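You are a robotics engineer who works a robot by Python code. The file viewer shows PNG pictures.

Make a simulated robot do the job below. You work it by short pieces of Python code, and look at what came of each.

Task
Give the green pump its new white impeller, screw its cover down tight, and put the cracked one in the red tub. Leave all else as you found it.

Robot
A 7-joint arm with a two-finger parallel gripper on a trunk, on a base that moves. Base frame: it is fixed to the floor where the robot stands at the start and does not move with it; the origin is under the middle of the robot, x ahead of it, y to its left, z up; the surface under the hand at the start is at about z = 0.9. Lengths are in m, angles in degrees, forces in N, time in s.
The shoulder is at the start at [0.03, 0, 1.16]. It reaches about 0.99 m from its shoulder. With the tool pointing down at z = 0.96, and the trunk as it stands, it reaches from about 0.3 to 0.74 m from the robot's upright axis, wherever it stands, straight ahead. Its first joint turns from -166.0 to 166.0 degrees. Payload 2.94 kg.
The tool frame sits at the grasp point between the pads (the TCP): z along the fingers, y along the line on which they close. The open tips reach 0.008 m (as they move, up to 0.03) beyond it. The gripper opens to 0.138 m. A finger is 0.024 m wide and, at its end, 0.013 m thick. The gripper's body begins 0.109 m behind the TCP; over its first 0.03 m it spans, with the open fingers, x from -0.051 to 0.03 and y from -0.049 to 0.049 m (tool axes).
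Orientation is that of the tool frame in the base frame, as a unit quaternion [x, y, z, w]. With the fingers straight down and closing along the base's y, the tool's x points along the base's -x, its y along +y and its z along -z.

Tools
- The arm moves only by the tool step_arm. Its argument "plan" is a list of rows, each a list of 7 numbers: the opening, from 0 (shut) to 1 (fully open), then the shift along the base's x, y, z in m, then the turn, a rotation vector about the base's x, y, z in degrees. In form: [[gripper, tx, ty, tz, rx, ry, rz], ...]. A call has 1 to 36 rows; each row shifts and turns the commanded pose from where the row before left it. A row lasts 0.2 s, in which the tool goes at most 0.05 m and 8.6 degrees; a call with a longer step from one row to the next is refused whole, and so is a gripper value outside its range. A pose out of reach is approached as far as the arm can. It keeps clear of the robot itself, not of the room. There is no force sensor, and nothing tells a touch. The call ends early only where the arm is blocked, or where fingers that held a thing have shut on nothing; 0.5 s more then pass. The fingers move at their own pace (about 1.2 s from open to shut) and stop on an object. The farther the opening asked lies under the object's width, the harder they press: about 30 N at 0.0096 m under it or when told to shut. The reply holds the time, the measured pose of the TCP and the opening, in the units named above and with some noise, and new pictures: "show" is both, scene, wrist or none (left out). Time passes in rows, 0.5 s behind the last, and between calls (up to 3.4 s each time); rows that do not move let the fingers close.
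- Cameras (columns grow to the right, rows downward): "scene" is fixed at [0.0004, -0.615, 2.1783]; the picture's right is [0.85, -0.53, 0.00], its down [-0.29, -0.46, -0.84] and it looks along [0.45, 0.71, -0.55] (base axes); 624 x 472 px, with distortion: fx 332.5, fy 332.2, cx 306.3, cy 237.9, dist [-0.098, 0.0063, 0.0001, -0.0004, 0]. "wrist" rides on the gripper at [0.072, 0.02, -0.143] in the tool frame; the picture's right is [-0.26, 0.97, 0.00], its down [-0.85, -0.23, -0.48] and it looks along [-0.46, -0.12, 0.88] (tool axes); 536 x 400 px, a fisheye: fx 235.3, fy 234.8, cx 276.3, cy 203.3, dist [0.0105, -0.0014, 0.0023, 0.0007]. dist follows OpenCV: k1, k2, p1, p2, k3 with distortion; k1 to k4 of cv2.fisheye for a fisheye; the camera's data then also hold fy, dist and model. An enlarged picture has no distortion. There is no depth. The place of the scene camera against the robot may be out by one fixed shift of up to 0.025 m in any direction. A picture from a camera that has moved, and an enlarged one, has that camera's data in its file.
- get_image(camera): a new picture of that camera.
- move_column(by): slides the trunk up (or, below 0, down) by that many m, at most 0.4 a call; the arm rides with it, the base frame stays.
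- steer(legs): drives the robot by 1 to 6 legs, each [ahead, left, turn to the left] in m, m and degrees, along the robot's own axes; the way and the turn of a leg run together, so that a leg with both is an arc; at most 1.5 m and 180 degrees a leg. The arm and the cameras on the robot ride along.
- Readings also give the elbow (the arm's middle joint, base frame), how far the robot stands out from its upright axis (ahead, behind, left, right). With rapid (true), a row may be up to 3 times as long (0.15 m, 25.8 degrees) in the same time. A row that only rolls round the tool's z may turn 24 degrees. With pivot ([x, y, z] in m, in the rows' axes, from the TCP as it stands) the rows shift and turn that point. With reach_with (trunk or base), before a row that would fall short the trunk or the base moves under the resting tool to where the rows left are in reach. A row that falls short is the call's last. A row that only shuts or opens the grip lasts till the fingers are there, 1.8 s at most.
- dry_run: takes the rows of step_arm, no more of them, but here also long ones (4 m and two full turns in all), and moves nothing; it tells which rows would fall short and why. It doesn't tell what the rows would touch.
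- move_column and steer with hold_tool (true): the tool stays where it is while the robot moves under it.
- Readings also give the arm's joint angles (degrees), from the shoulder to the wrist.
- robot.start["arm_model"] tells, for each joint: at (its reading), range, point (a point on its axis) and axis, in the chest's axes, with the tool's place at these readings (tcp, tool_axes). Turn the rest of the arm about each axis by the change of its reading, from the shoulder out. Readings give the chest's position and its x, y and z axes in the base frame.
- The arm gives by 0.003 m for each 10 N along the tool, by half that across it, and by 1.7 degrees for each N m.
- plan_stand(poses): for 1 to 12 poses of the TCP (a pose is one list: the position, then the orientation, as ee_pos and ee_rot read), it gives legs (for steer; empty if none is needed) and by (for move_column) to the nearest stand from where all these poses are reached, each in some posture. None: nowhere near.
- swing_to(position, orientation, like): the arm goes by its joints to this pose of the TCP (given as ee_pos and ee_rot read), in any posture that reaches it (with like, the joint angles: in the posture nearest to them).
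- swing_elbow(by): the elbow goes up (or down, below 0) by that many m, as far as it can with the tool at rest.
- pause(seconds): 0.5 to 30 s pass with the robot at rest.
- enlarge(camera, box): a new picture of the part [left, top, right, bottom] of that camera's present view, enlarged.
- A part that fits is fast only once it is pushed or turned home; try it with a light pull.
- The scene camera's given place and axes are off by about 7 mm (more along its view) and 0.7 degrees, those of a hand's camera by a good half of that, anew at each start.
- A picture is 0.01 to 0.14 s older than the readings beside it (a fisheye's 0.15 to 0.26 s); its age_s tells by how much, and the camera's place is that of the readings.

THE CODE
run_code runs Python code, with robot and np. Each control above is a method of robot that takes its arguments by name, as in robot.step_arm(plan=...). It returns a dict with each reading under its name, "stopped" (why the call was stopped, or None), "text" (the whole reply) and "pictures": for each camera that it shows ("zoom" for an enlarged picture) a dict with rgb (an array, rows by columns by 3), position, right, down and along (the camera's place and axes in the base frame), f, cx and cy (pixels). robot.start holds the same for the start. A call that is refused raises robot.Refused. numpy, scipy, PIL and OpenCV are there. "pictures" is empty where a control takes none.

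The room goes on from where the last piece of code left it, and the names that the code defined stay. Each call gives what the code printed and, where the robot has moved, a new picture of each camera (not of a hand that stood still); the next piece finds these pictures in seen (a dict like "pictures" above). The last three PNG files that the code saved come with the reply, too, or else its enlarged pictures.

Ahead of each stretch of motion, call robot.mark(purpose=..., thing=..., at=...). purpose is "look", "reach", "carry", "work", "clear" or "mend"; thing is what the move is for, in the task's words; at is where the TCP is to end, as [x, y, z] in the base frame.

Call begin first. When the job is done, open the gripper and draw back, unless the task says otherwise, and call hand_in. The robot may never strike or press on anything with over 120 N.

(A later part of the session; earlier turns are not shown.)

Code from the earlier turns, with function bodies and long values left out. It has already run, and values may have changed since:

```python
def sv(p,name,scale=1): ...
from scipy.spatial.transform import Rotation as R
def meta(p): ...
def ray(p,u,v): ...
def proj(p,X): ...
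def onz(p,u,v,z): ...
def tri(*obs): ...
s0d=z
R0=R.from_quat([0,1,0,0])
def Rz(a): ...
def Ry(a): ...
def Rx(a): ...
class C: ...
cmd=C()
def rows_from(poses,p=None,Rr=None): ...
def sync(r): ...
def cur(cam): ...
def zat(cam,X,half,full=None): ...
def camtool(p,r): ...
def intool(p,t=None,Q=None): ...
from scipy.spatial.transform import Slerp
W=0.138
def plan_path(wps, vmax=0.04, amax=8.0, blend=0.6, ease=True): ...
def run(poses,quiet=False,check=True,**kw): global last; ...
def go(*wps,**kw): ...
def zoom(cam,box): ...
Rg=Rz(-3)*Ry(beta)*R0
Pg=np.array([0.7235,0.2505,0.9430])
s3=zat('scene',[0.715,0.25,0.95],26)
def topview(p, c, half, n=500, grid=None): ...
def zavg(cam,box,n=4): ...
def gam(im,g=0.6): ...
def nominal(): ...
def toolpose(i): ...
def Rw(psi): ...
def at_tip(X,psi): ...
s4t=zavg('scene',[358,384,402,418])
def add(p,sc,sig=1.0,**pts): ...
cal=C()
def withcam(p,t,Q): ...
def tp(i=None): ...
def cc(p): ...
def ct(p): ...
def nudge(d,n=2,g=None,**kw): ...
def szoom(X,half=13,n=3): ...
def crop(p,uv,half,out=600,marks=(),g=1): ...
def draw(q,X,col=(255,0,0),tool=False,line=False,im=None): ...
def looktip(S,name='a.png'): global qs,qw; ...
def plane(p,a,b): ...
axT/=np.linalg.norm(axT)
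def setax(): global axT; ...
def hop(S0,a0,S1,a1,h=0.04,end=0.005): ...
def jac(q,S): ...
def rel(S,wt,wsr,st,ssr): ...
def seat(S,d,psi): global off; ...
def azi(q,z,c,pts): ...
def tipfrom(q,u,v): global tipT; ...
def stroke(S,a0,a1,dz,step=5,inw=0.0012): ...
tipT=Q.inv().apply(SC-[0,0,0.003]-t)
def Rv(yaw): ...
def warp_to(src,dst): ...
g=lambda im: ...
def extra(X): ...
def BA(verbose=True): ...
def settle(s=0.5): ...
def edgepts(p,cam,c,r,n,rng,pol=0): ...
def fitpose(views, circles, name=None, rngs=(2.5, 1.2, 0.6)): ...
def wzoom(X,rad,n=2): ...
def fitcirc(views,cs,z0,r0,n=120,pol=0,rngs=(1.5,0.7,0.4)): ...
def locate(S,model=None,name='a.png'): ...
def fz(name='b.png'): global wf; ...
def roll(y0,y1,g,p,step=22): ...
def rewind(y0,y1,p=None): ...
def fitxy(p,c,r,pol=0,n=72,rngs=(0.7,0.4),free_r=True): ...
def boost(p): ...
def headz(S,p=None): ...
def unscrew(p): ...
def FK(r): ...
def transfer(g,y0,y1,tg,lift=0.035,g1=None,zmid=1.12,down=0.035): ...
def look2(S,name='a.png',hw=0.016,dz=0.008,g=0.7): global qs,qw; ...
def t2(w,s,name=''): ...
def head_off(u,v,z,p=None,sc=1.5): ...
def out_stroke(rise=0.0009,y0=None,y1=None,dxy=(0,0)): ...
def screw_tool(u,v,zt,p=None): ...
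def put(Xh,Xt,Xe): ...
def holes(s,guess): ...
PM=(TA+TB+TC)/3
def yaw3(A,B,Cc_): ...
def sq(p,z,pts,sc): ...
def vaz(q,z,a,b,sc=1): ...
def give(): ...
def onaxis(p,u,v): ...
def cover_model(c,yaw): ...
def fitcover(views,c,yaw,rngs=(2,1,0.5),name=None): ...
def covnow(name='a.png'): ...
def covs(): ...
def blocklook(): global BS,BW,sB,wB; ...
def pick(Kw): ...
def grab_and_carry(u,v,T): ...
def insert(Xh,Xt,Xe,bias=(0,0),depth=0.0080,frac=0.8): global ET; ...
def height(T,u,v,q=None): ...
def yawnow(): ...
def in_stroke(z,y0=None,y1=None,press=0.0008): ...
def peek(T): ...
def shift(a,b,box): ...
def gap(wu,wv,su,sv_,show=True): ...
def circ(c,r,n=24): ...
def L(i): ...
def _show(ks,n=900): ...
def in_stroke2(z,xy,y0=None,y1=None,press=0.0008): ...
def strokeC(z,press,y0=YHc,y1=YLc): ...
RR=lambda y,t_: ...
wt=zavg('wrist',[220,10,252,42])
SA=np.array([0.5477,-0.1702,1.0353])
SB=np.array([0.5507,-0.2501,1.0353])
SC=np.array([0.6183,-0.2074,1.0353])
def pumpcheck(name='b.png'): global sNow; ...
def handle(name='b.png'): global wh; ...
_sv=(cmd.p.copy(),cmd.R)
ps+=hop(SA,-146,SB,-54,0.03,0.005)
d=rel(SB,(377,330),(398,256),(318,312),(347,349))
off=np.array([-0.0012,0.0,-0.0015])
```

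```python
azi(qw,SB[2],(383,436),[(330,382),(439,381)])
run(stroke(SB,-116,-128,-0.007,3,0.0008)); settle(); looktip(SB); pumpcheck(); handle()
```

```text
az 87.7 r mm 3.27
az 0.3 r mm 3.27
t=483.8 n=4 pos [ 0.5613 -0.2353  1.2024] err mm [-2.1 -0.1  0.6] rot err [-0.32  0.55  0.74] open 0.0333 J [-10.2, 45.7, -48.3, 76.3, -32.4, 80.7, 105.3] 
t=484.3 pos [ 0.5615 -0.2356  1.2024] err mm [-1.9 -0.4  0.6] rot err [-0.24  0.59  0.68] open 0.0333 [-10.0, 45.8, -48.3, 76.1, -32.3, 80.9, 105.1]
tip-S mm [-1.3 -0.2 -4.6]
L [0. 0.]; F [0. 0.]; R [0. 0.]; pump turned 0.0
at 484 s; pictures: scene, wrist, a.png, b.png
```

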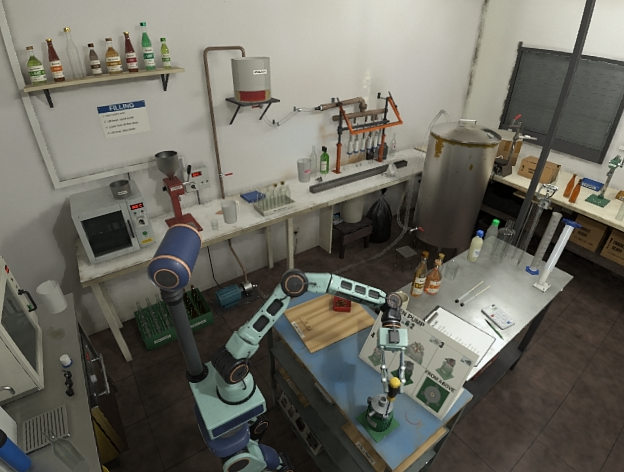

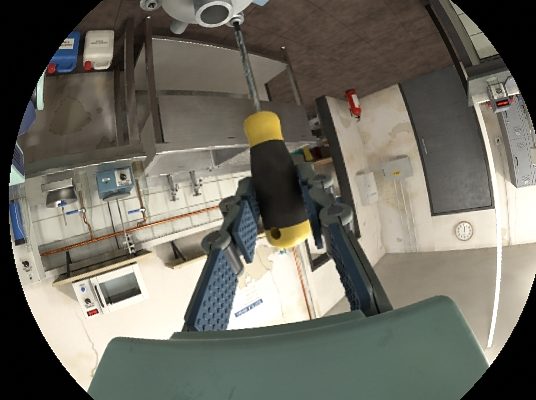

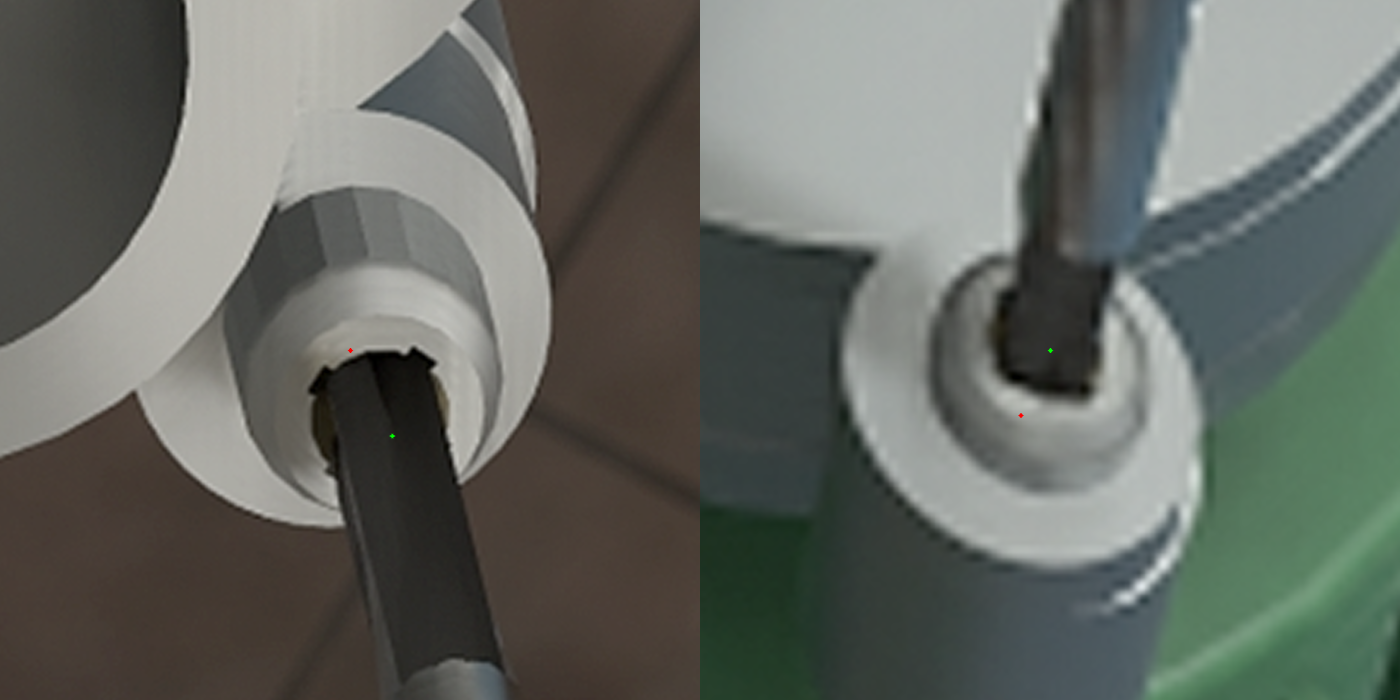

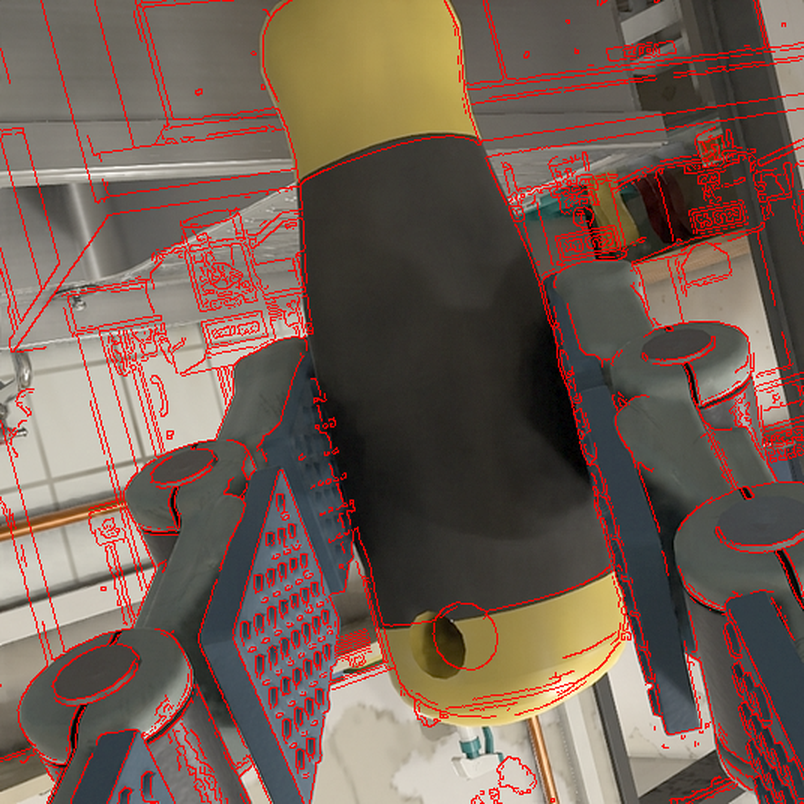

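```python
azi(qw,SB[2],(380,421),[(318,380),(423,356)])
ps=[at_tip(SB-off+[0,0,-0.0045],-122)]
off=np.array([-0.0007,0,-0.0015])
robot.mark(purpose='reach',thing='cover screw',at=at_tip(SC+[0,0,0.005],-41)[1].tolist())
_sv=(cmd.p.copy(),cmd.R); cmd.p,cmd.R=ps[0][1],ps[0][2]
ps+=plan_path([at_tip(SB-off+[0,0,0.012],-120)+(0.012,),at_tip(SB-off+[0.014,0.0,0.030],-106),at_tip(SC-off+[-0.008,-0.014,0.030],-58),at_tip(SC-off+[0,0,0.013],-41),at_tip(SC-off+[0,0,0.0055],-41)+(0.01,)]); cmd.p,cmd.R=_sv
P_=np.array([p_+Q_.apply(tipT) for g_,p_,Q_ in ps]); print(np.c_[P_,np.linalg.norm(P_[:,:2]-PM[:2],axis=1)])
run(ps); settle(); looktip(SC); handle()
```

```text
az 86.9 r mm 3.16
az 0.1 r mm 3.22
[[ 0.5519 -0.2501  1.0323  0.0456]
 [ 0.5518 -0.2501  1.0377  0.0456]
 [ 0.553  -0.2502  1.0474  0.0451]
 [ 0.5583 -0.2502  1.0573  0.0432]
 [ 0.5656 -0.2492  1.0646  0.0405]
 [ 0.5729 -0.2462  1.0667  0.037 ]
 [ 0.5802 -0.2422  1.0668  0.034 ]
 [ 0.5875 -0.2379  1.0668  0.0325]
 [ 0.5947 -0.2333  1.0668  0.033 ]
 [ 0.6018 -0.2283  1.0668  0.0353]
 [ 0.6084 -0.223   1.0658  0.0389]
 [ 0.6134 -0.2173  1.0613  0.0421]
 [ 0.6169 -0.2115  1.054   0.0448]
 [ 0.6187 -0.208   1.0466  0.0466]
 [ 0.619  -0.2074  1.0423  0.047 ]]
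t=487.7 n=15 pos [ 0.6036 -0.1963  1.2128] err mm [-1.7 -0.6 -1.5] rot err [0.24 0.07 0.06] open 0.0333 J [-40.2, -9.4, -70.0, 130.9, -132.9, 18.8, 132.0] 
t=488.2 pos [ 0.6037 -0.1962  1.2124] err mm [-1.6 -0.5 -1.9] rot err [ 0.13  0.05 -0.03] open 0.0333 [-40.4, -9.3, -70.1, 131.0, -133.0, 18.9, 132.2]
tip-S mm [-1.7  0.4  6.4]
at 488 s; pictures: scene, wrist, a.png, b.png
```

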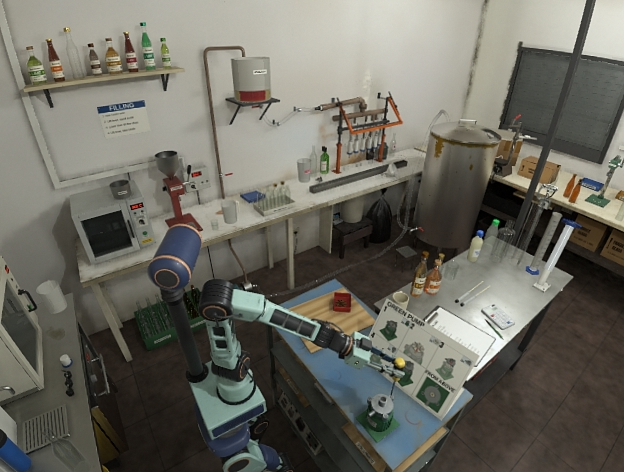

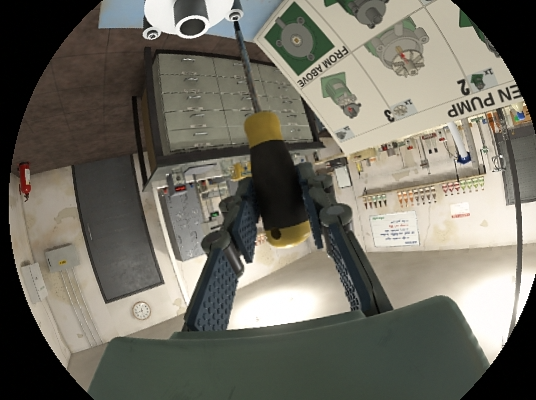

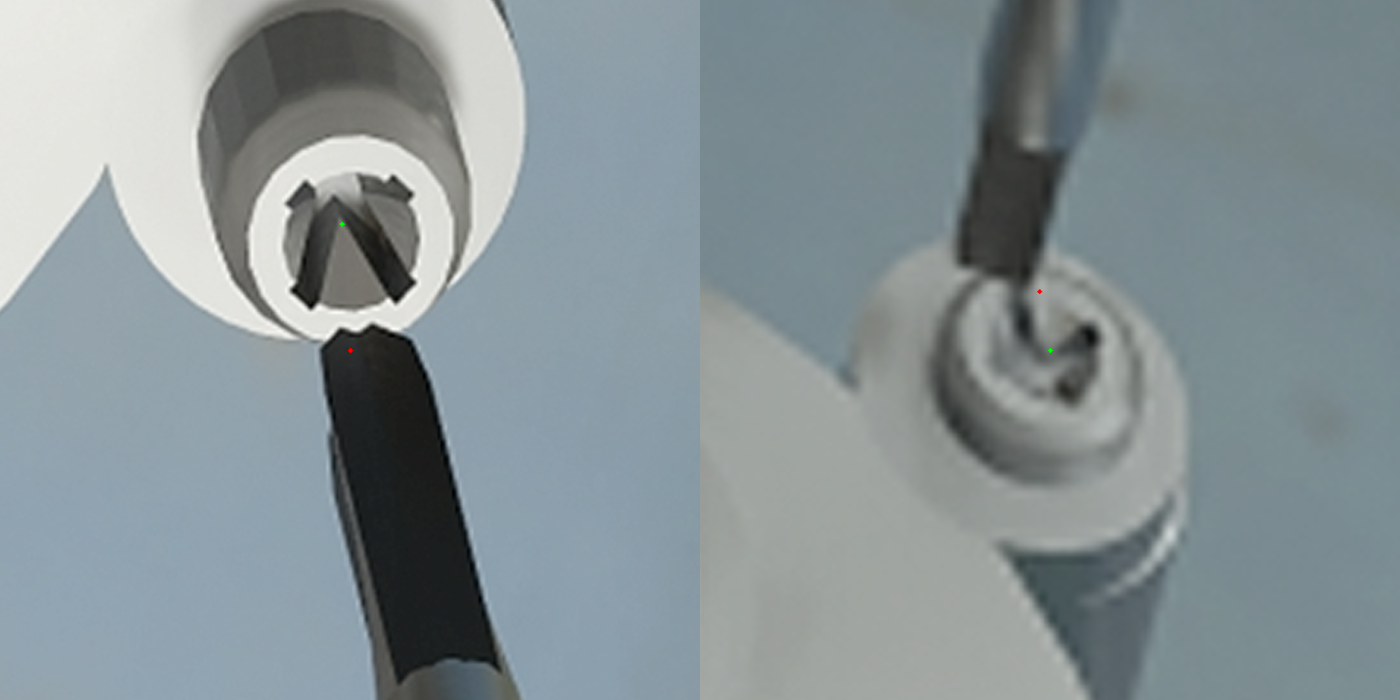

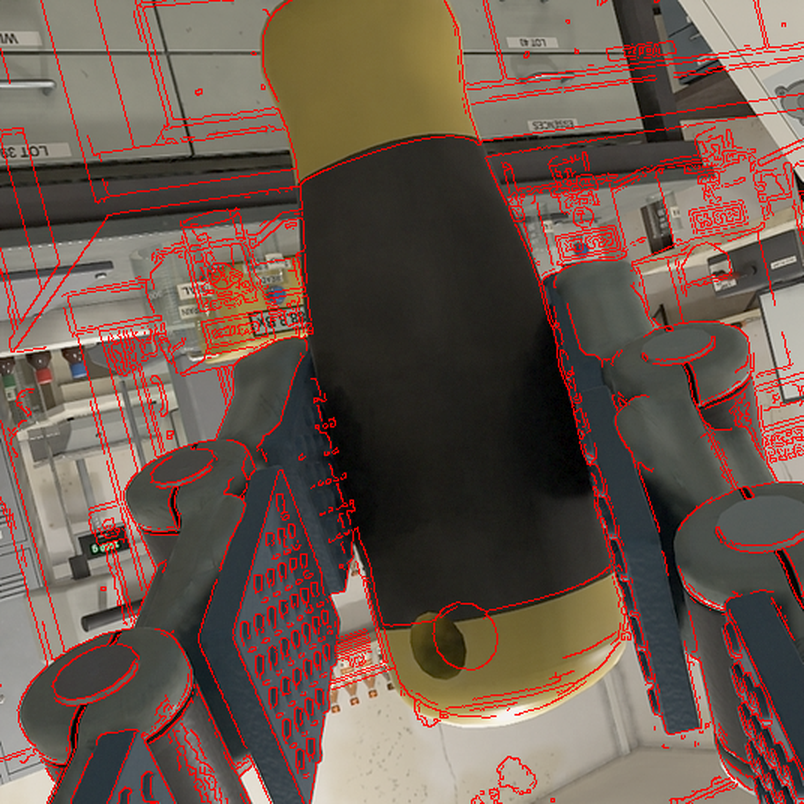

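```python
tipfrom(qw,358,333); wg=wh
d=rel(SC,(358,333),(351,242),(302,296),(343,349))
assert np.hypot(*d[:2])<0.0045
run(seat(SC,d*[0.85,0.85,1],-41)); settle(); looktip(SC)
```

```text
tipT [ 0.1473 -0.0013  0.0904]
tip-S [-2.23  1.33  6.03] res [-0.4 -0.2  1.2 -1.3]
off [-0.0025  0.0003 -0.001 ]
t=489.3 n=3 pos [ 0.6055 -0.1968  1.2025] err mm [-1.7 -0.8 -0.2] rot err [ 0.13 -0.2   0.03] open 0.0333 J [-50.7, -9.4, -80.3, 131.8, -138.3, 21.1, 137.2] 
t=489.8 pos [ 0.6054 -0.1966  1.2025] err mm [-1.8 -0.6 -0.2] rot err [ 0.02 -0.23 -0.06] open 0.0333 [-50.6, -9.5, -80.1, 131.9, -138.3, 21.3, 137.2]
tip-S mm [ 1.2 -0.4 -4.4]
at 490 s; pictures: scene, wrist, a.png
```

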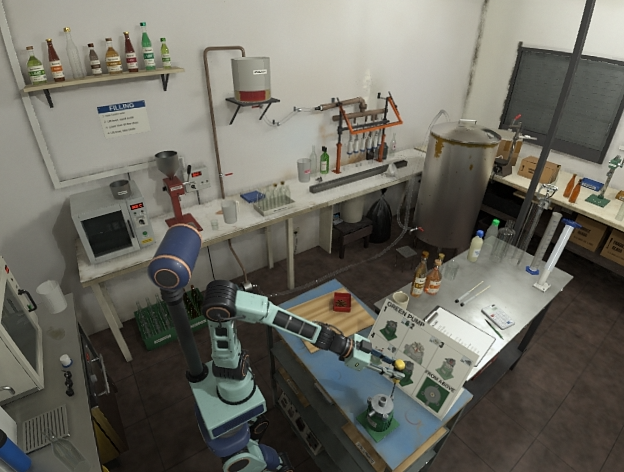

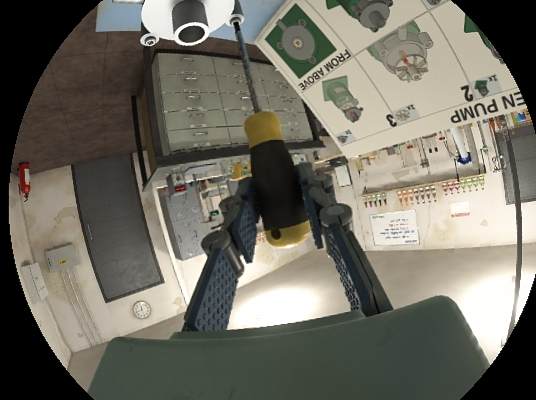

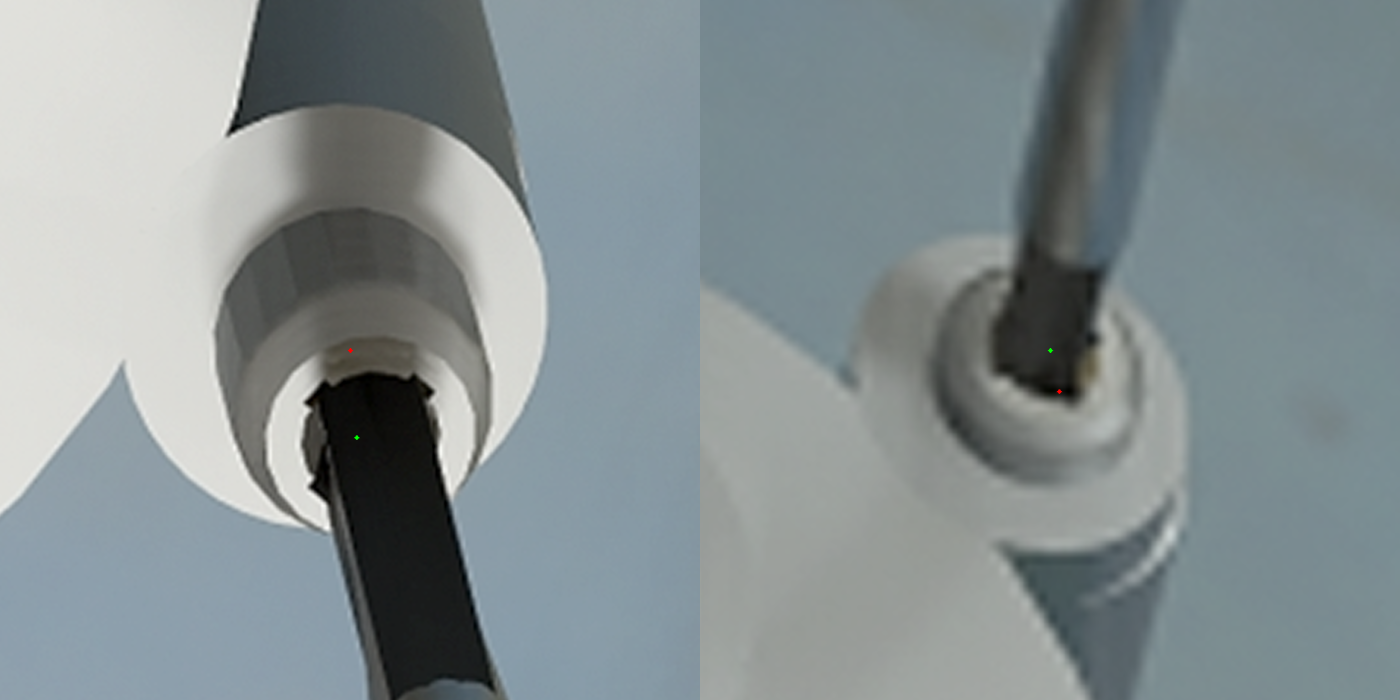

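```python
off=np.array([-0.0012,0.0,-0.0012])
robot.mark(purpose='work',thing='cover screw',at=at_tip(SC-[0,0,0.003],-110)[1].tolist())
run([at_tip(SC-off+[0,0,-0.0066]-Rz(-41).apply([0.0008,0,0]),-42)]+stroke(SC,-42,-63,-0.0068,3.5,0.0008)+stroke(SC,-63,-98,-0.0068,5,0.0008)+stroke(SC,-98,-110,-0.0068,3,0.0008)); settle(); looktip(SC); pumpcheck(); handle()
```

```text
t=493.8 n=18 pos [ 0.6251 -0.1899  1.2022] err mm [-0.8 -0.2  0.6] rot err [0.04 0.38 1.09] open 0.033 J [-22.5, 43.0, -52.0, 83.5, -34.6, 68.5, 102.3] 
t=494.3 pos [ 0.6252 -0.1898  1.2022] err mm [-0.7 -0.1  0.6] rot err [0.04 0.38 1.09] open 0.033 [-22.4, 43.1, -52.0, 83.4, -34.6, 68.7, 102.3]
tip-S mm [ 0.1 -0.3 -4.1]
L [0. 0.]; F [0. 0.]; R [0. 0.]; pump turned 0.0
at 494 s; pictures: scene, wrist, a.png, b.png
```

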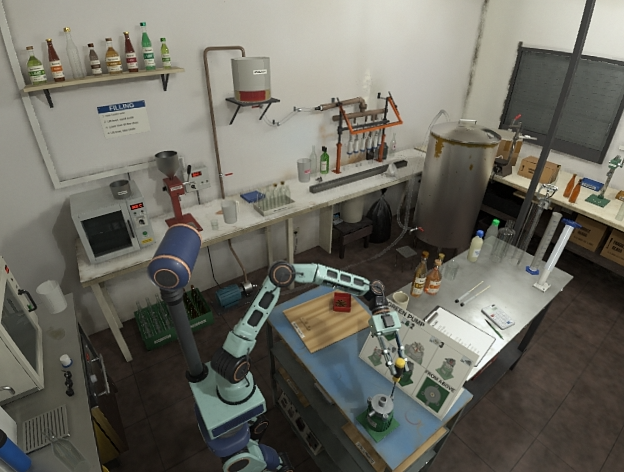

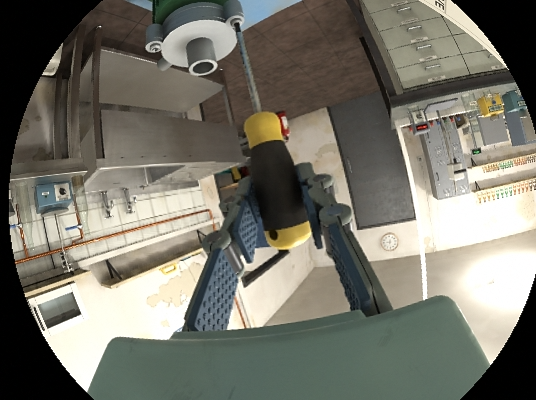

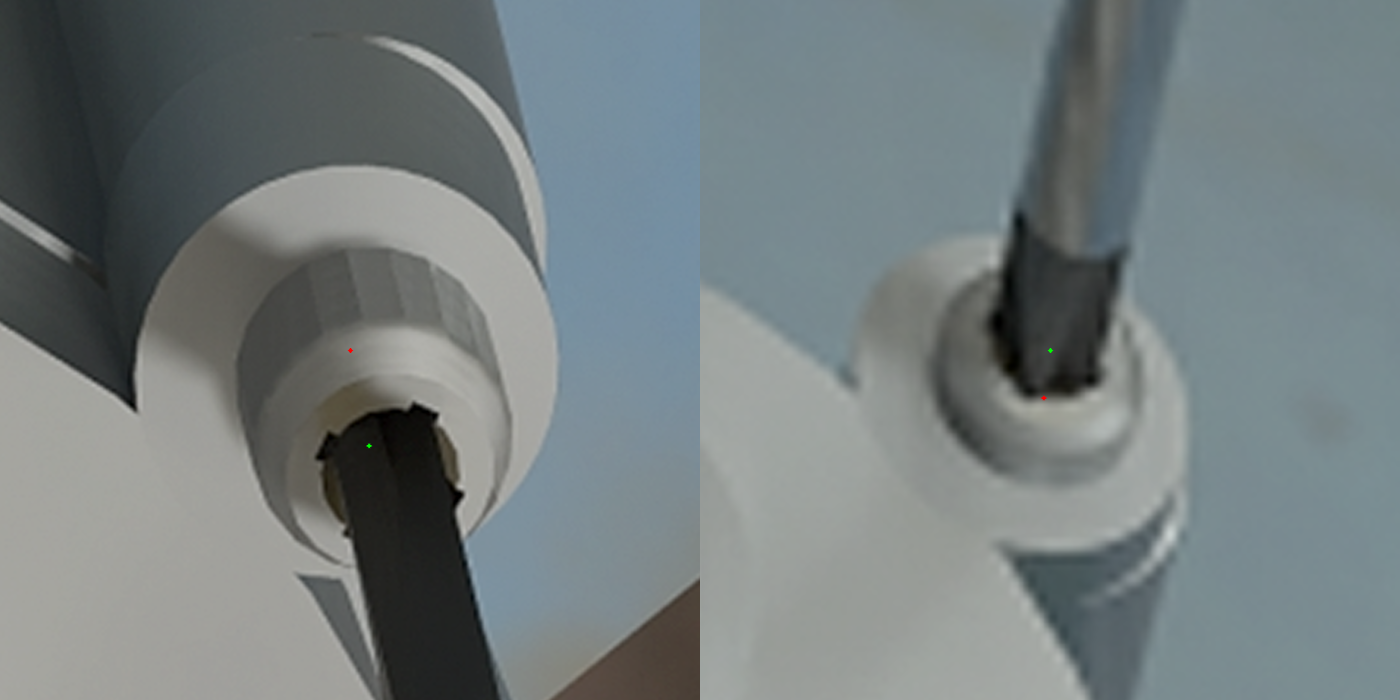

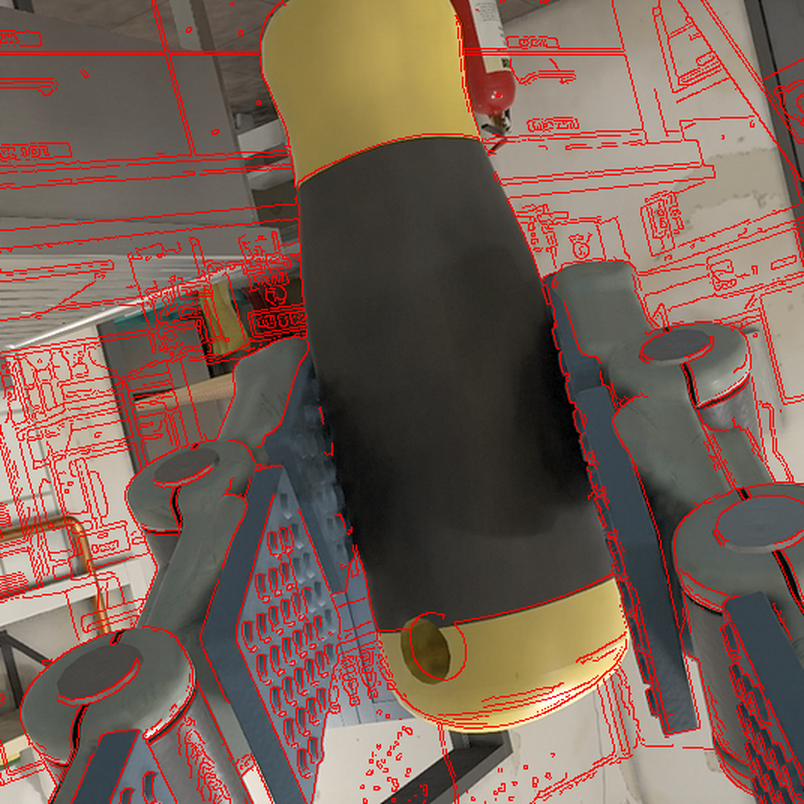

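```python
azi(qw,SC[2],(391,476),[(324,446),(426,409)])
t,Q=tp(); o_,dv_=ray(ct(qw),391-14,476-62); 
tipfrom(qw,391-18,476-68); ang=np.degrees(np.arctan2(axT[2],axT[0])); print(tipT,ang)
Rp=Rz(-3)*Ry(ang-3.3)*R0
Hc=Pg+Rg.apply([0,0,0.02]); Pp=Hc-Rp.apply([0,0,0.02])+[0,0,0.002]; print(Pp,Pp+Rp.apply(tipT))
robot.mark(purpose='carry',thing='screwdriver',at=Pp.tolist())
ps=[at_tip(SC-off+[0,0,-0.0045],-104)]
_sv=(cmd.p.copy(),cmd.R); cmd.p,cmd.R=ps[0][1],ps[0][2]
w1_=at_tip(SC+[0,0.08,0.06],-76); sl=Slerp([0,1],R.concatenate([w1_[2],Rp]))
ps+=plan_path([at_tip(SC-off+[0,0,0.014],-102)+(0.014,),at_tip(SC+[0.003,0.012,0.038],-94),w1_,(0,[0.63,0.08,1.22],sl(0.35)),(0,[0.69,0.22,1.10],sl(0.78)),(0,Pp+[0,0,0.045],Rp),(0,Pp+[0,0,0.008],Rp,0.02),(0,Pp,Rp,0.006)]); cmd.p,cmd.R=_sv
print(np.array([np.r_[p_,p_+Q_.apply(tipT)] for g_,p_,Q_ in ps]))
run(ps); settle()
wt2=zavg('wrist',[220,10,252,42]); sv(np.hstack([gam(wt),gam(wt2)]),'b.png',1.3)
s3n=zat('scene',[0.715,0.25,0.95],26); sv(np.hstack([s3['rgb'],s3n['rgb']]),'a.png',1.1)
```

```text
az 24.6 r mm 3.15
az 25.0 r mm 3.2
tipT [ 0.1462 -0.0013  0.0928]
[ 0.1462 -0.0013  0.0928] 26.475023935462097
[0.7239 0.2505 0.9448] [0.5532 0.2582 0.9171]
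[[ 0.6238 -0.19    1.2042  0.6195 -0.2074  1.032 ]
 [ 0.6235 -0.1898  1.2111  0.6195 -0.2072  1.0389]
 [ 0.623  -0.1864  1.2256  0.6199 -0.204   1.0534]
 [ 0.6216 -0.1724  1.2431  0.6206 -0.1902  1.0709]
 [ 0.6186 -0.1465  1.2553  0.6199 -0.1643  1.0831]
 [ 0.6158 -0.116   1.2625  0.6174 -0.1317  1.0901]
 [ 0.6166 -0.0808  1.2597  0.6097 -0.0885  1.0868]
 [ 0.6196 -0.0429  1.2507  0.5984 -0.0396  1.0789]
 [ 0.6228 -0.0047  1.2412  0.5861  0.0086  1.0725]
 [ 0.6261  0.0334  1.2316  0.5736  0.0554  1.0681]
 [ 0.6303  0.0695  1.2205  0.562   0.0986  1.0641]
 [ 0.6381  0.0981  1.2039  0.5539  0.1327  1.0566]
 [ 0.6481  0.1221  1.1839  0.5483  0.1605  1.0476]
 [ 0.6582  0.1458  1.1636  0.5438  0.1858  1.0399]
 [ 0.6683  0.1694  1.1434  0.5405  0.2091  1.0335]
 [ 0.6785  0.193   1.123   0.5385  0.2304  1.0281]
 [ 0.6888  0.2143  1.0999  0.5384  0.2474  1.0207]
 [ 0.6997  0.2284  1.0683  0.5406  0.2553  1.0053]
 [ 0.7108  0.2387  1.0324  0.5451  0.2577  0.9856]
 [ 0.7201  0.2471  0.9987  0.5506  0.2582  0.9656]
 [ 0.7236  0.2502  0.9739  0.553   0.2582  0.9458]
 [ 0.7239  0.2505  0.9567  0.5531  0.2582  0.929 ]
 [ 0.7239  0.2505  0.9479  0.5532  0.2582  0.9201]
 [ 0.7239  0.2505  0.9448  0.5532  0.2582  0.9171]]
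t=499.3 n=24 pos [0.7234 0.252  0.9424] err mm [-0.5  1.5 -2.4] rot err [ 0.05  0.03 -0.17] open 0.033 J [-15.6, 64.7, -16.8, 47.4, 18.4, 92.6, 5.1] 
t=499.8 pos [0.7239 0.2519 0.9424] err mm [ 0.   1.4 -2.4] rot err [-0.04 -0.22 -0.03] open 0.033 [-15.6, 64.8, -16.8, 47.3, 18.4, 92.6, 5.1]
at 500 s; pictures: scene, wrist, b.png, a.png
```

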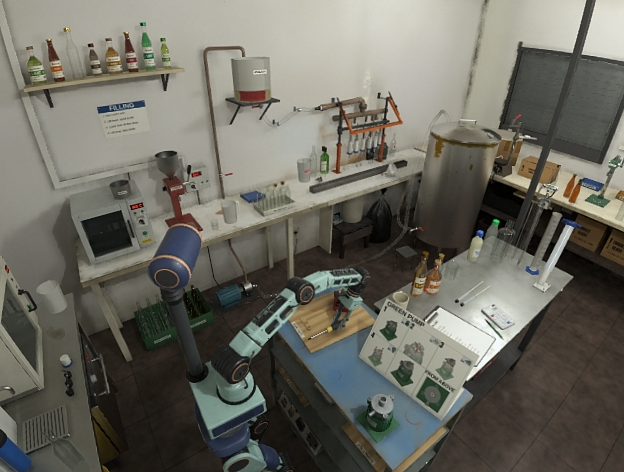

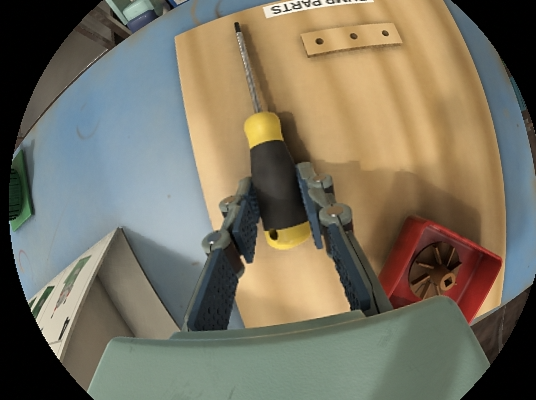

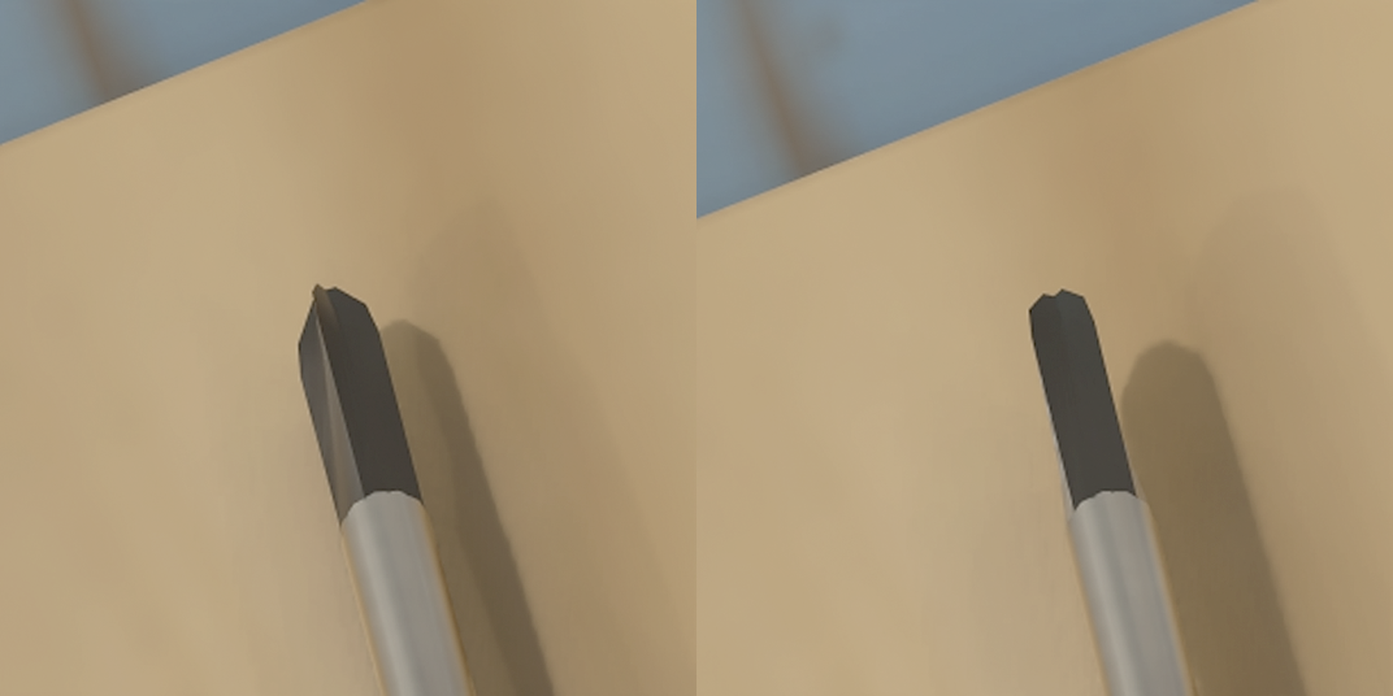

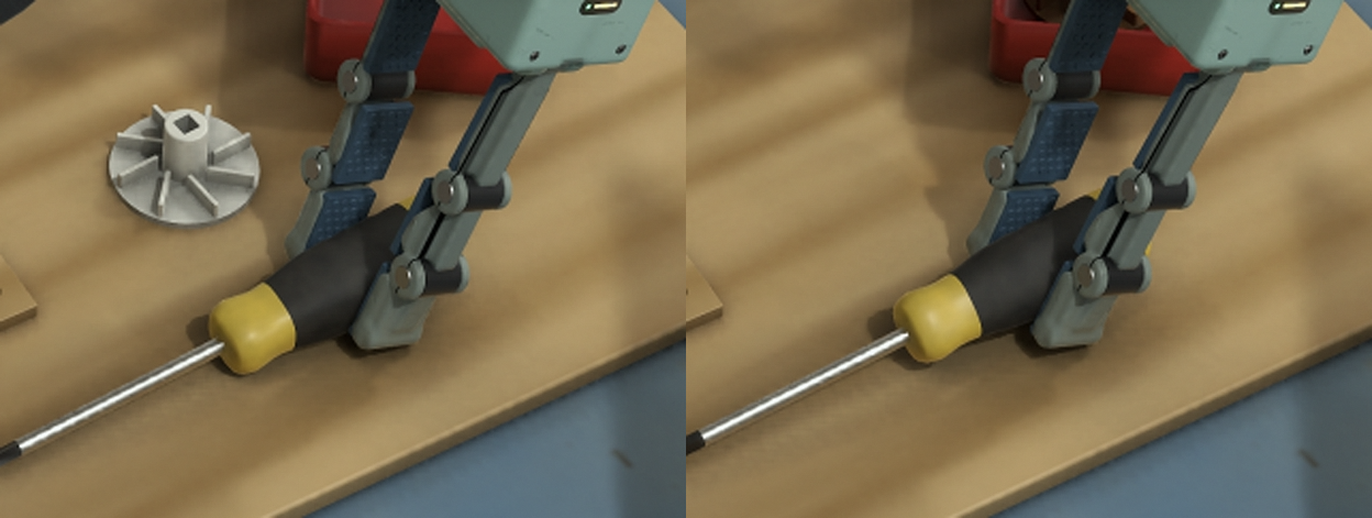

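```python
sF=zavg('scene',[358,384,402,418],6)
sv(np.hstack([gam(s4t,0.8),gam(sF,0.8)]),'a.png',1.25)
ims=[];ims0=[]
for S_,S0_ in zip((SA,SB,SC),(cal.X['A'],cal.X['B'],cal.X['Cc'])):
    z1=szoom(S_,14,6); ims.append(crop(z1,proj(cc(z1),S_)[0],z1['f']*0.012,440,g=0.8)['rgb'])
    ims0.append(crop(s4t,proj(cc(s4t),S0_)[0],s4t['f']*0.012,440,g=0.8)['rgb'])
sv(np.vstack([np.hstack(ims0),np.hstack(ims)]),'b.png')
```

```text
at 500 s; pictures: a.png, b.png
```

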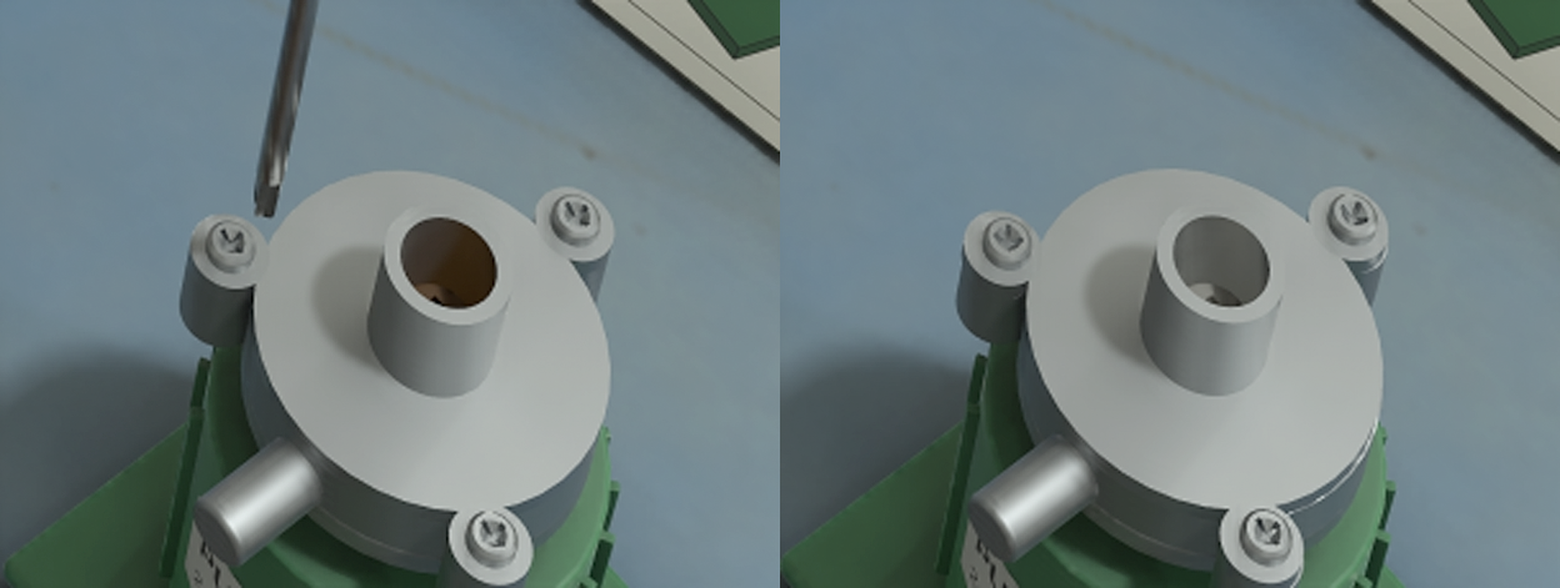

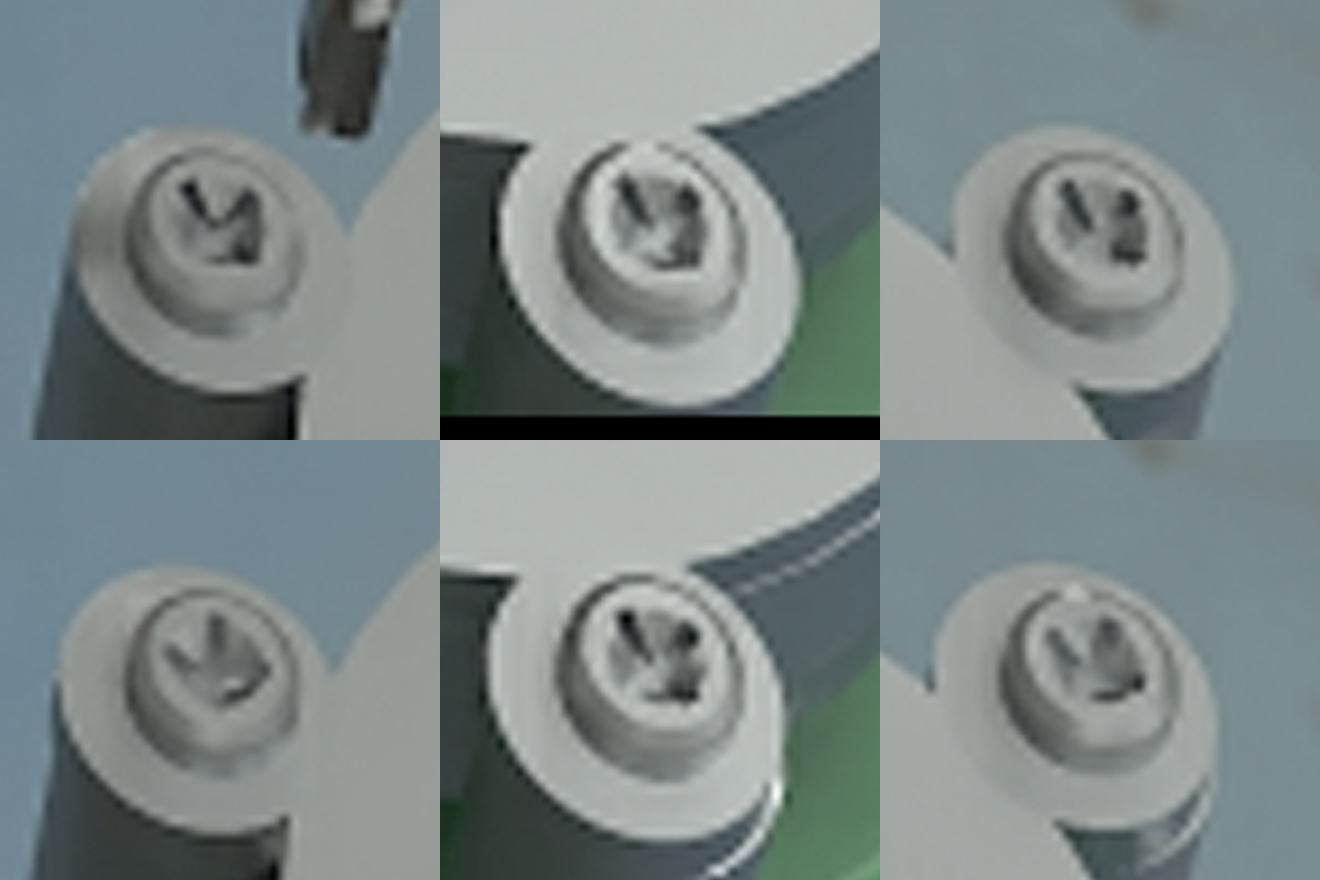

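```python
tz=Rp.apply([0,0,1.]); Pe=np.array([0.68,0.24,1.10]); p1=Pp-[0,0,0.0008]
robot.mark(purpose='clear',thing='screwdriver',at=Pe.tolist())
run([(0,p1,Rp),(0.055/W,p1,Rp)])
go((0.058/W,Pp-0.045*tz,Rp,0.025),(0.075/W,Pp-0.07*tz+[-0.01,0,0.015],Rp),(0.10/W,Pe,Rz(-3)*Ry(8)*R0)); settle(1.0)
sE=zavg('scene',[278,284,382,356],3); sv(sE,'a.png',2)
sG=zavg('scene',[350,384,412,446],3); sv(sG,'b.png',1.5); pumpcheck()
```

```text
t=500.5 n=2 pos [0.723  0.2512 0.943 ] err mm [-0.9  0.7 -1. ] rot err [ 0.05 -0.22 -0.17] open 0.0549 J [-15.6, 64.8, -16.8, 47.2, 18.4, 92.6, 5.1] 
t=502.5 n=7 pos [0.6788 0.2367 1.0972] err mm [-1.2 -3.3 -2.8] rot err [-0.    0.03 -0.33] open 0.1003 J [-24.0, 33.6, -22.3, 76.6, 13.3, 80.2, 4.2] 
t=503.5 pos [0.6787 0.2365 1.0972] err mm [-1.3 -3.5 -2.8] rot err [-0.    0.03 -0.33] open 0.1003 [-23.9, 33.7, -22.3, 76.4, 13.3, 80.4, 4.2]
L [0. 0.]; F [0. 0.]; R [0. 0.]; pump turned 0.0
at 504 s; pictures: scene, wrist, a.png, b.png
```

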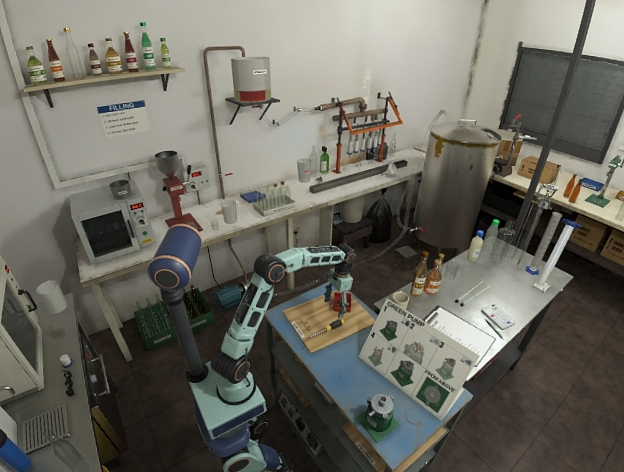

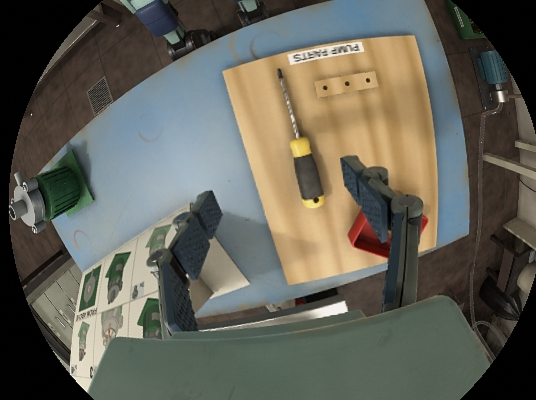

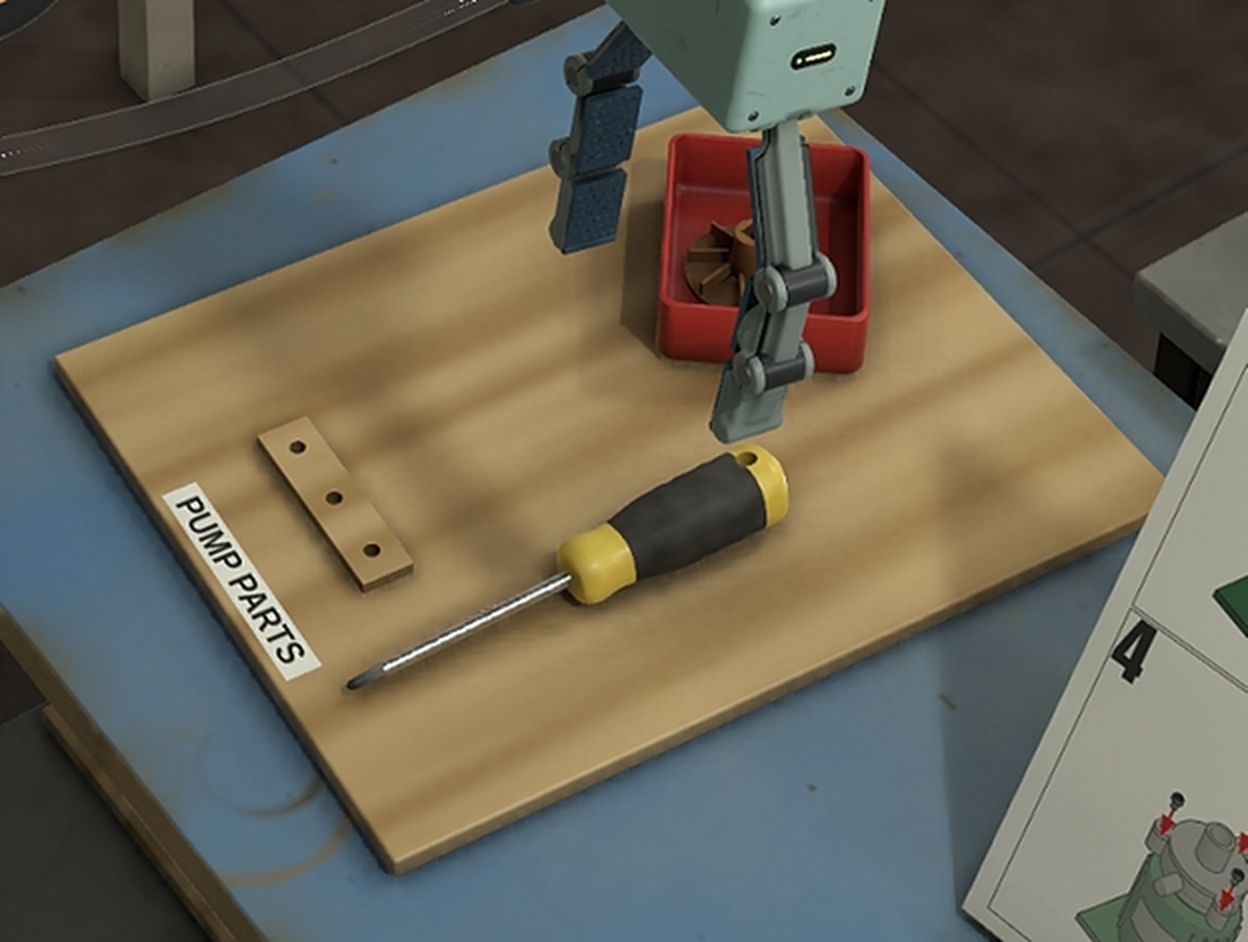

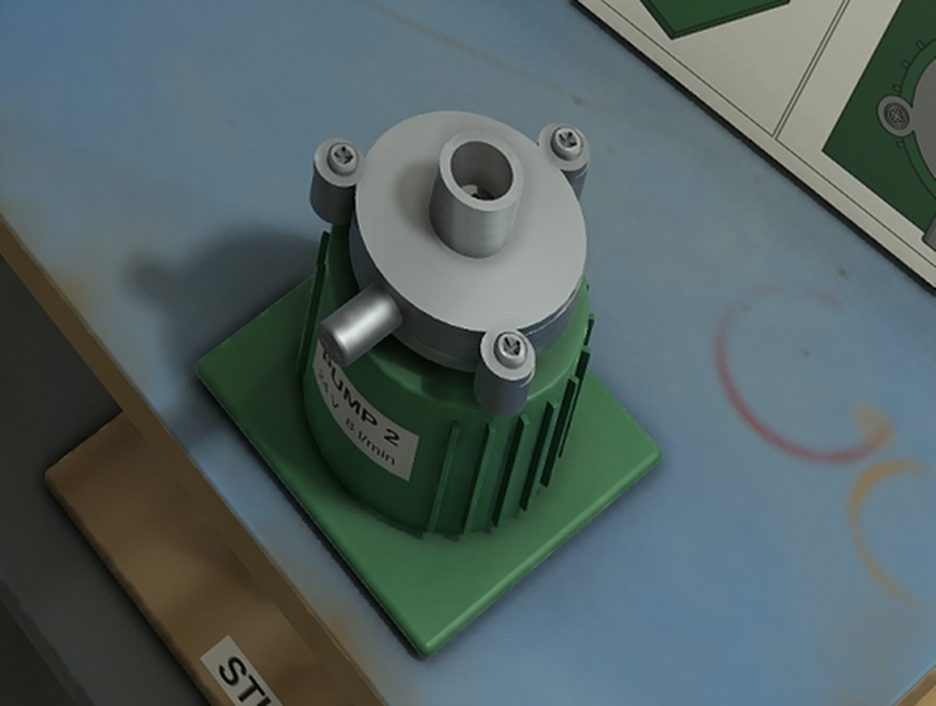

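```python
sE2=zavg('scene',[278,284,382,356],3)
print('tip',onz(cc(sE2),350/2,685/2,0.9146),'home (0.554,0.258)')
print('still:',shift(sE['rgb'],sE2['rgb'],(270,225,400,305)))
ims=[topview(cc(p_),[0.66,0.255,0.923],0.13,900)[:,300:600] for p_ in (s0d,sE2)]
sv(np.hstack(ims),'a.png')
```

```text
tip [0.5564 0.2694 0.9146] home (0.554,0.258)
still: (np.int64(0), np.int64(0), np.float32(0.9998518))
at 504 s; pictures: a.png
```

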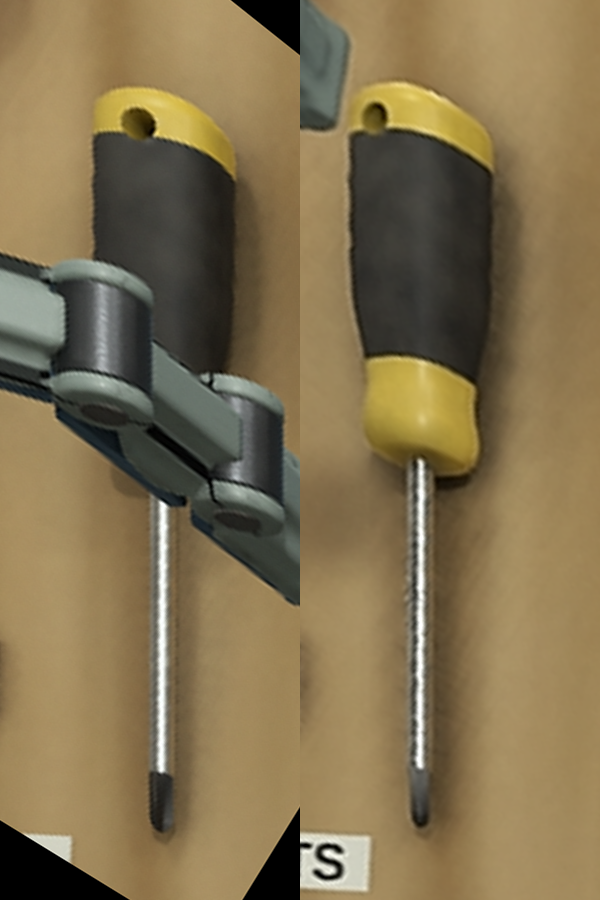

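```python
settle(2.0)
sE3=zavg('scene',[278,284,382,356],3); print('still:',shift(sE['rgb'],sE3['rgb'],(270,225,400,305)))
```

```text
t=505.5 pos [0.6787 0.2365 1.0973] err mm [-1.3 -3.5 -2.7] rot err [-0.    0.03 -0.33] open 0.1003 [-23.9, 33.7, -22.3, 76.4, 13.3, 80.4, 4.2]
still: (np.int64(0), np.int64(0), np.float32(0.9998486))
at 506 s; pictures: scene, wrist, 1679_zoom.png, 1680_zoom.png, 1681_zoom.png
```

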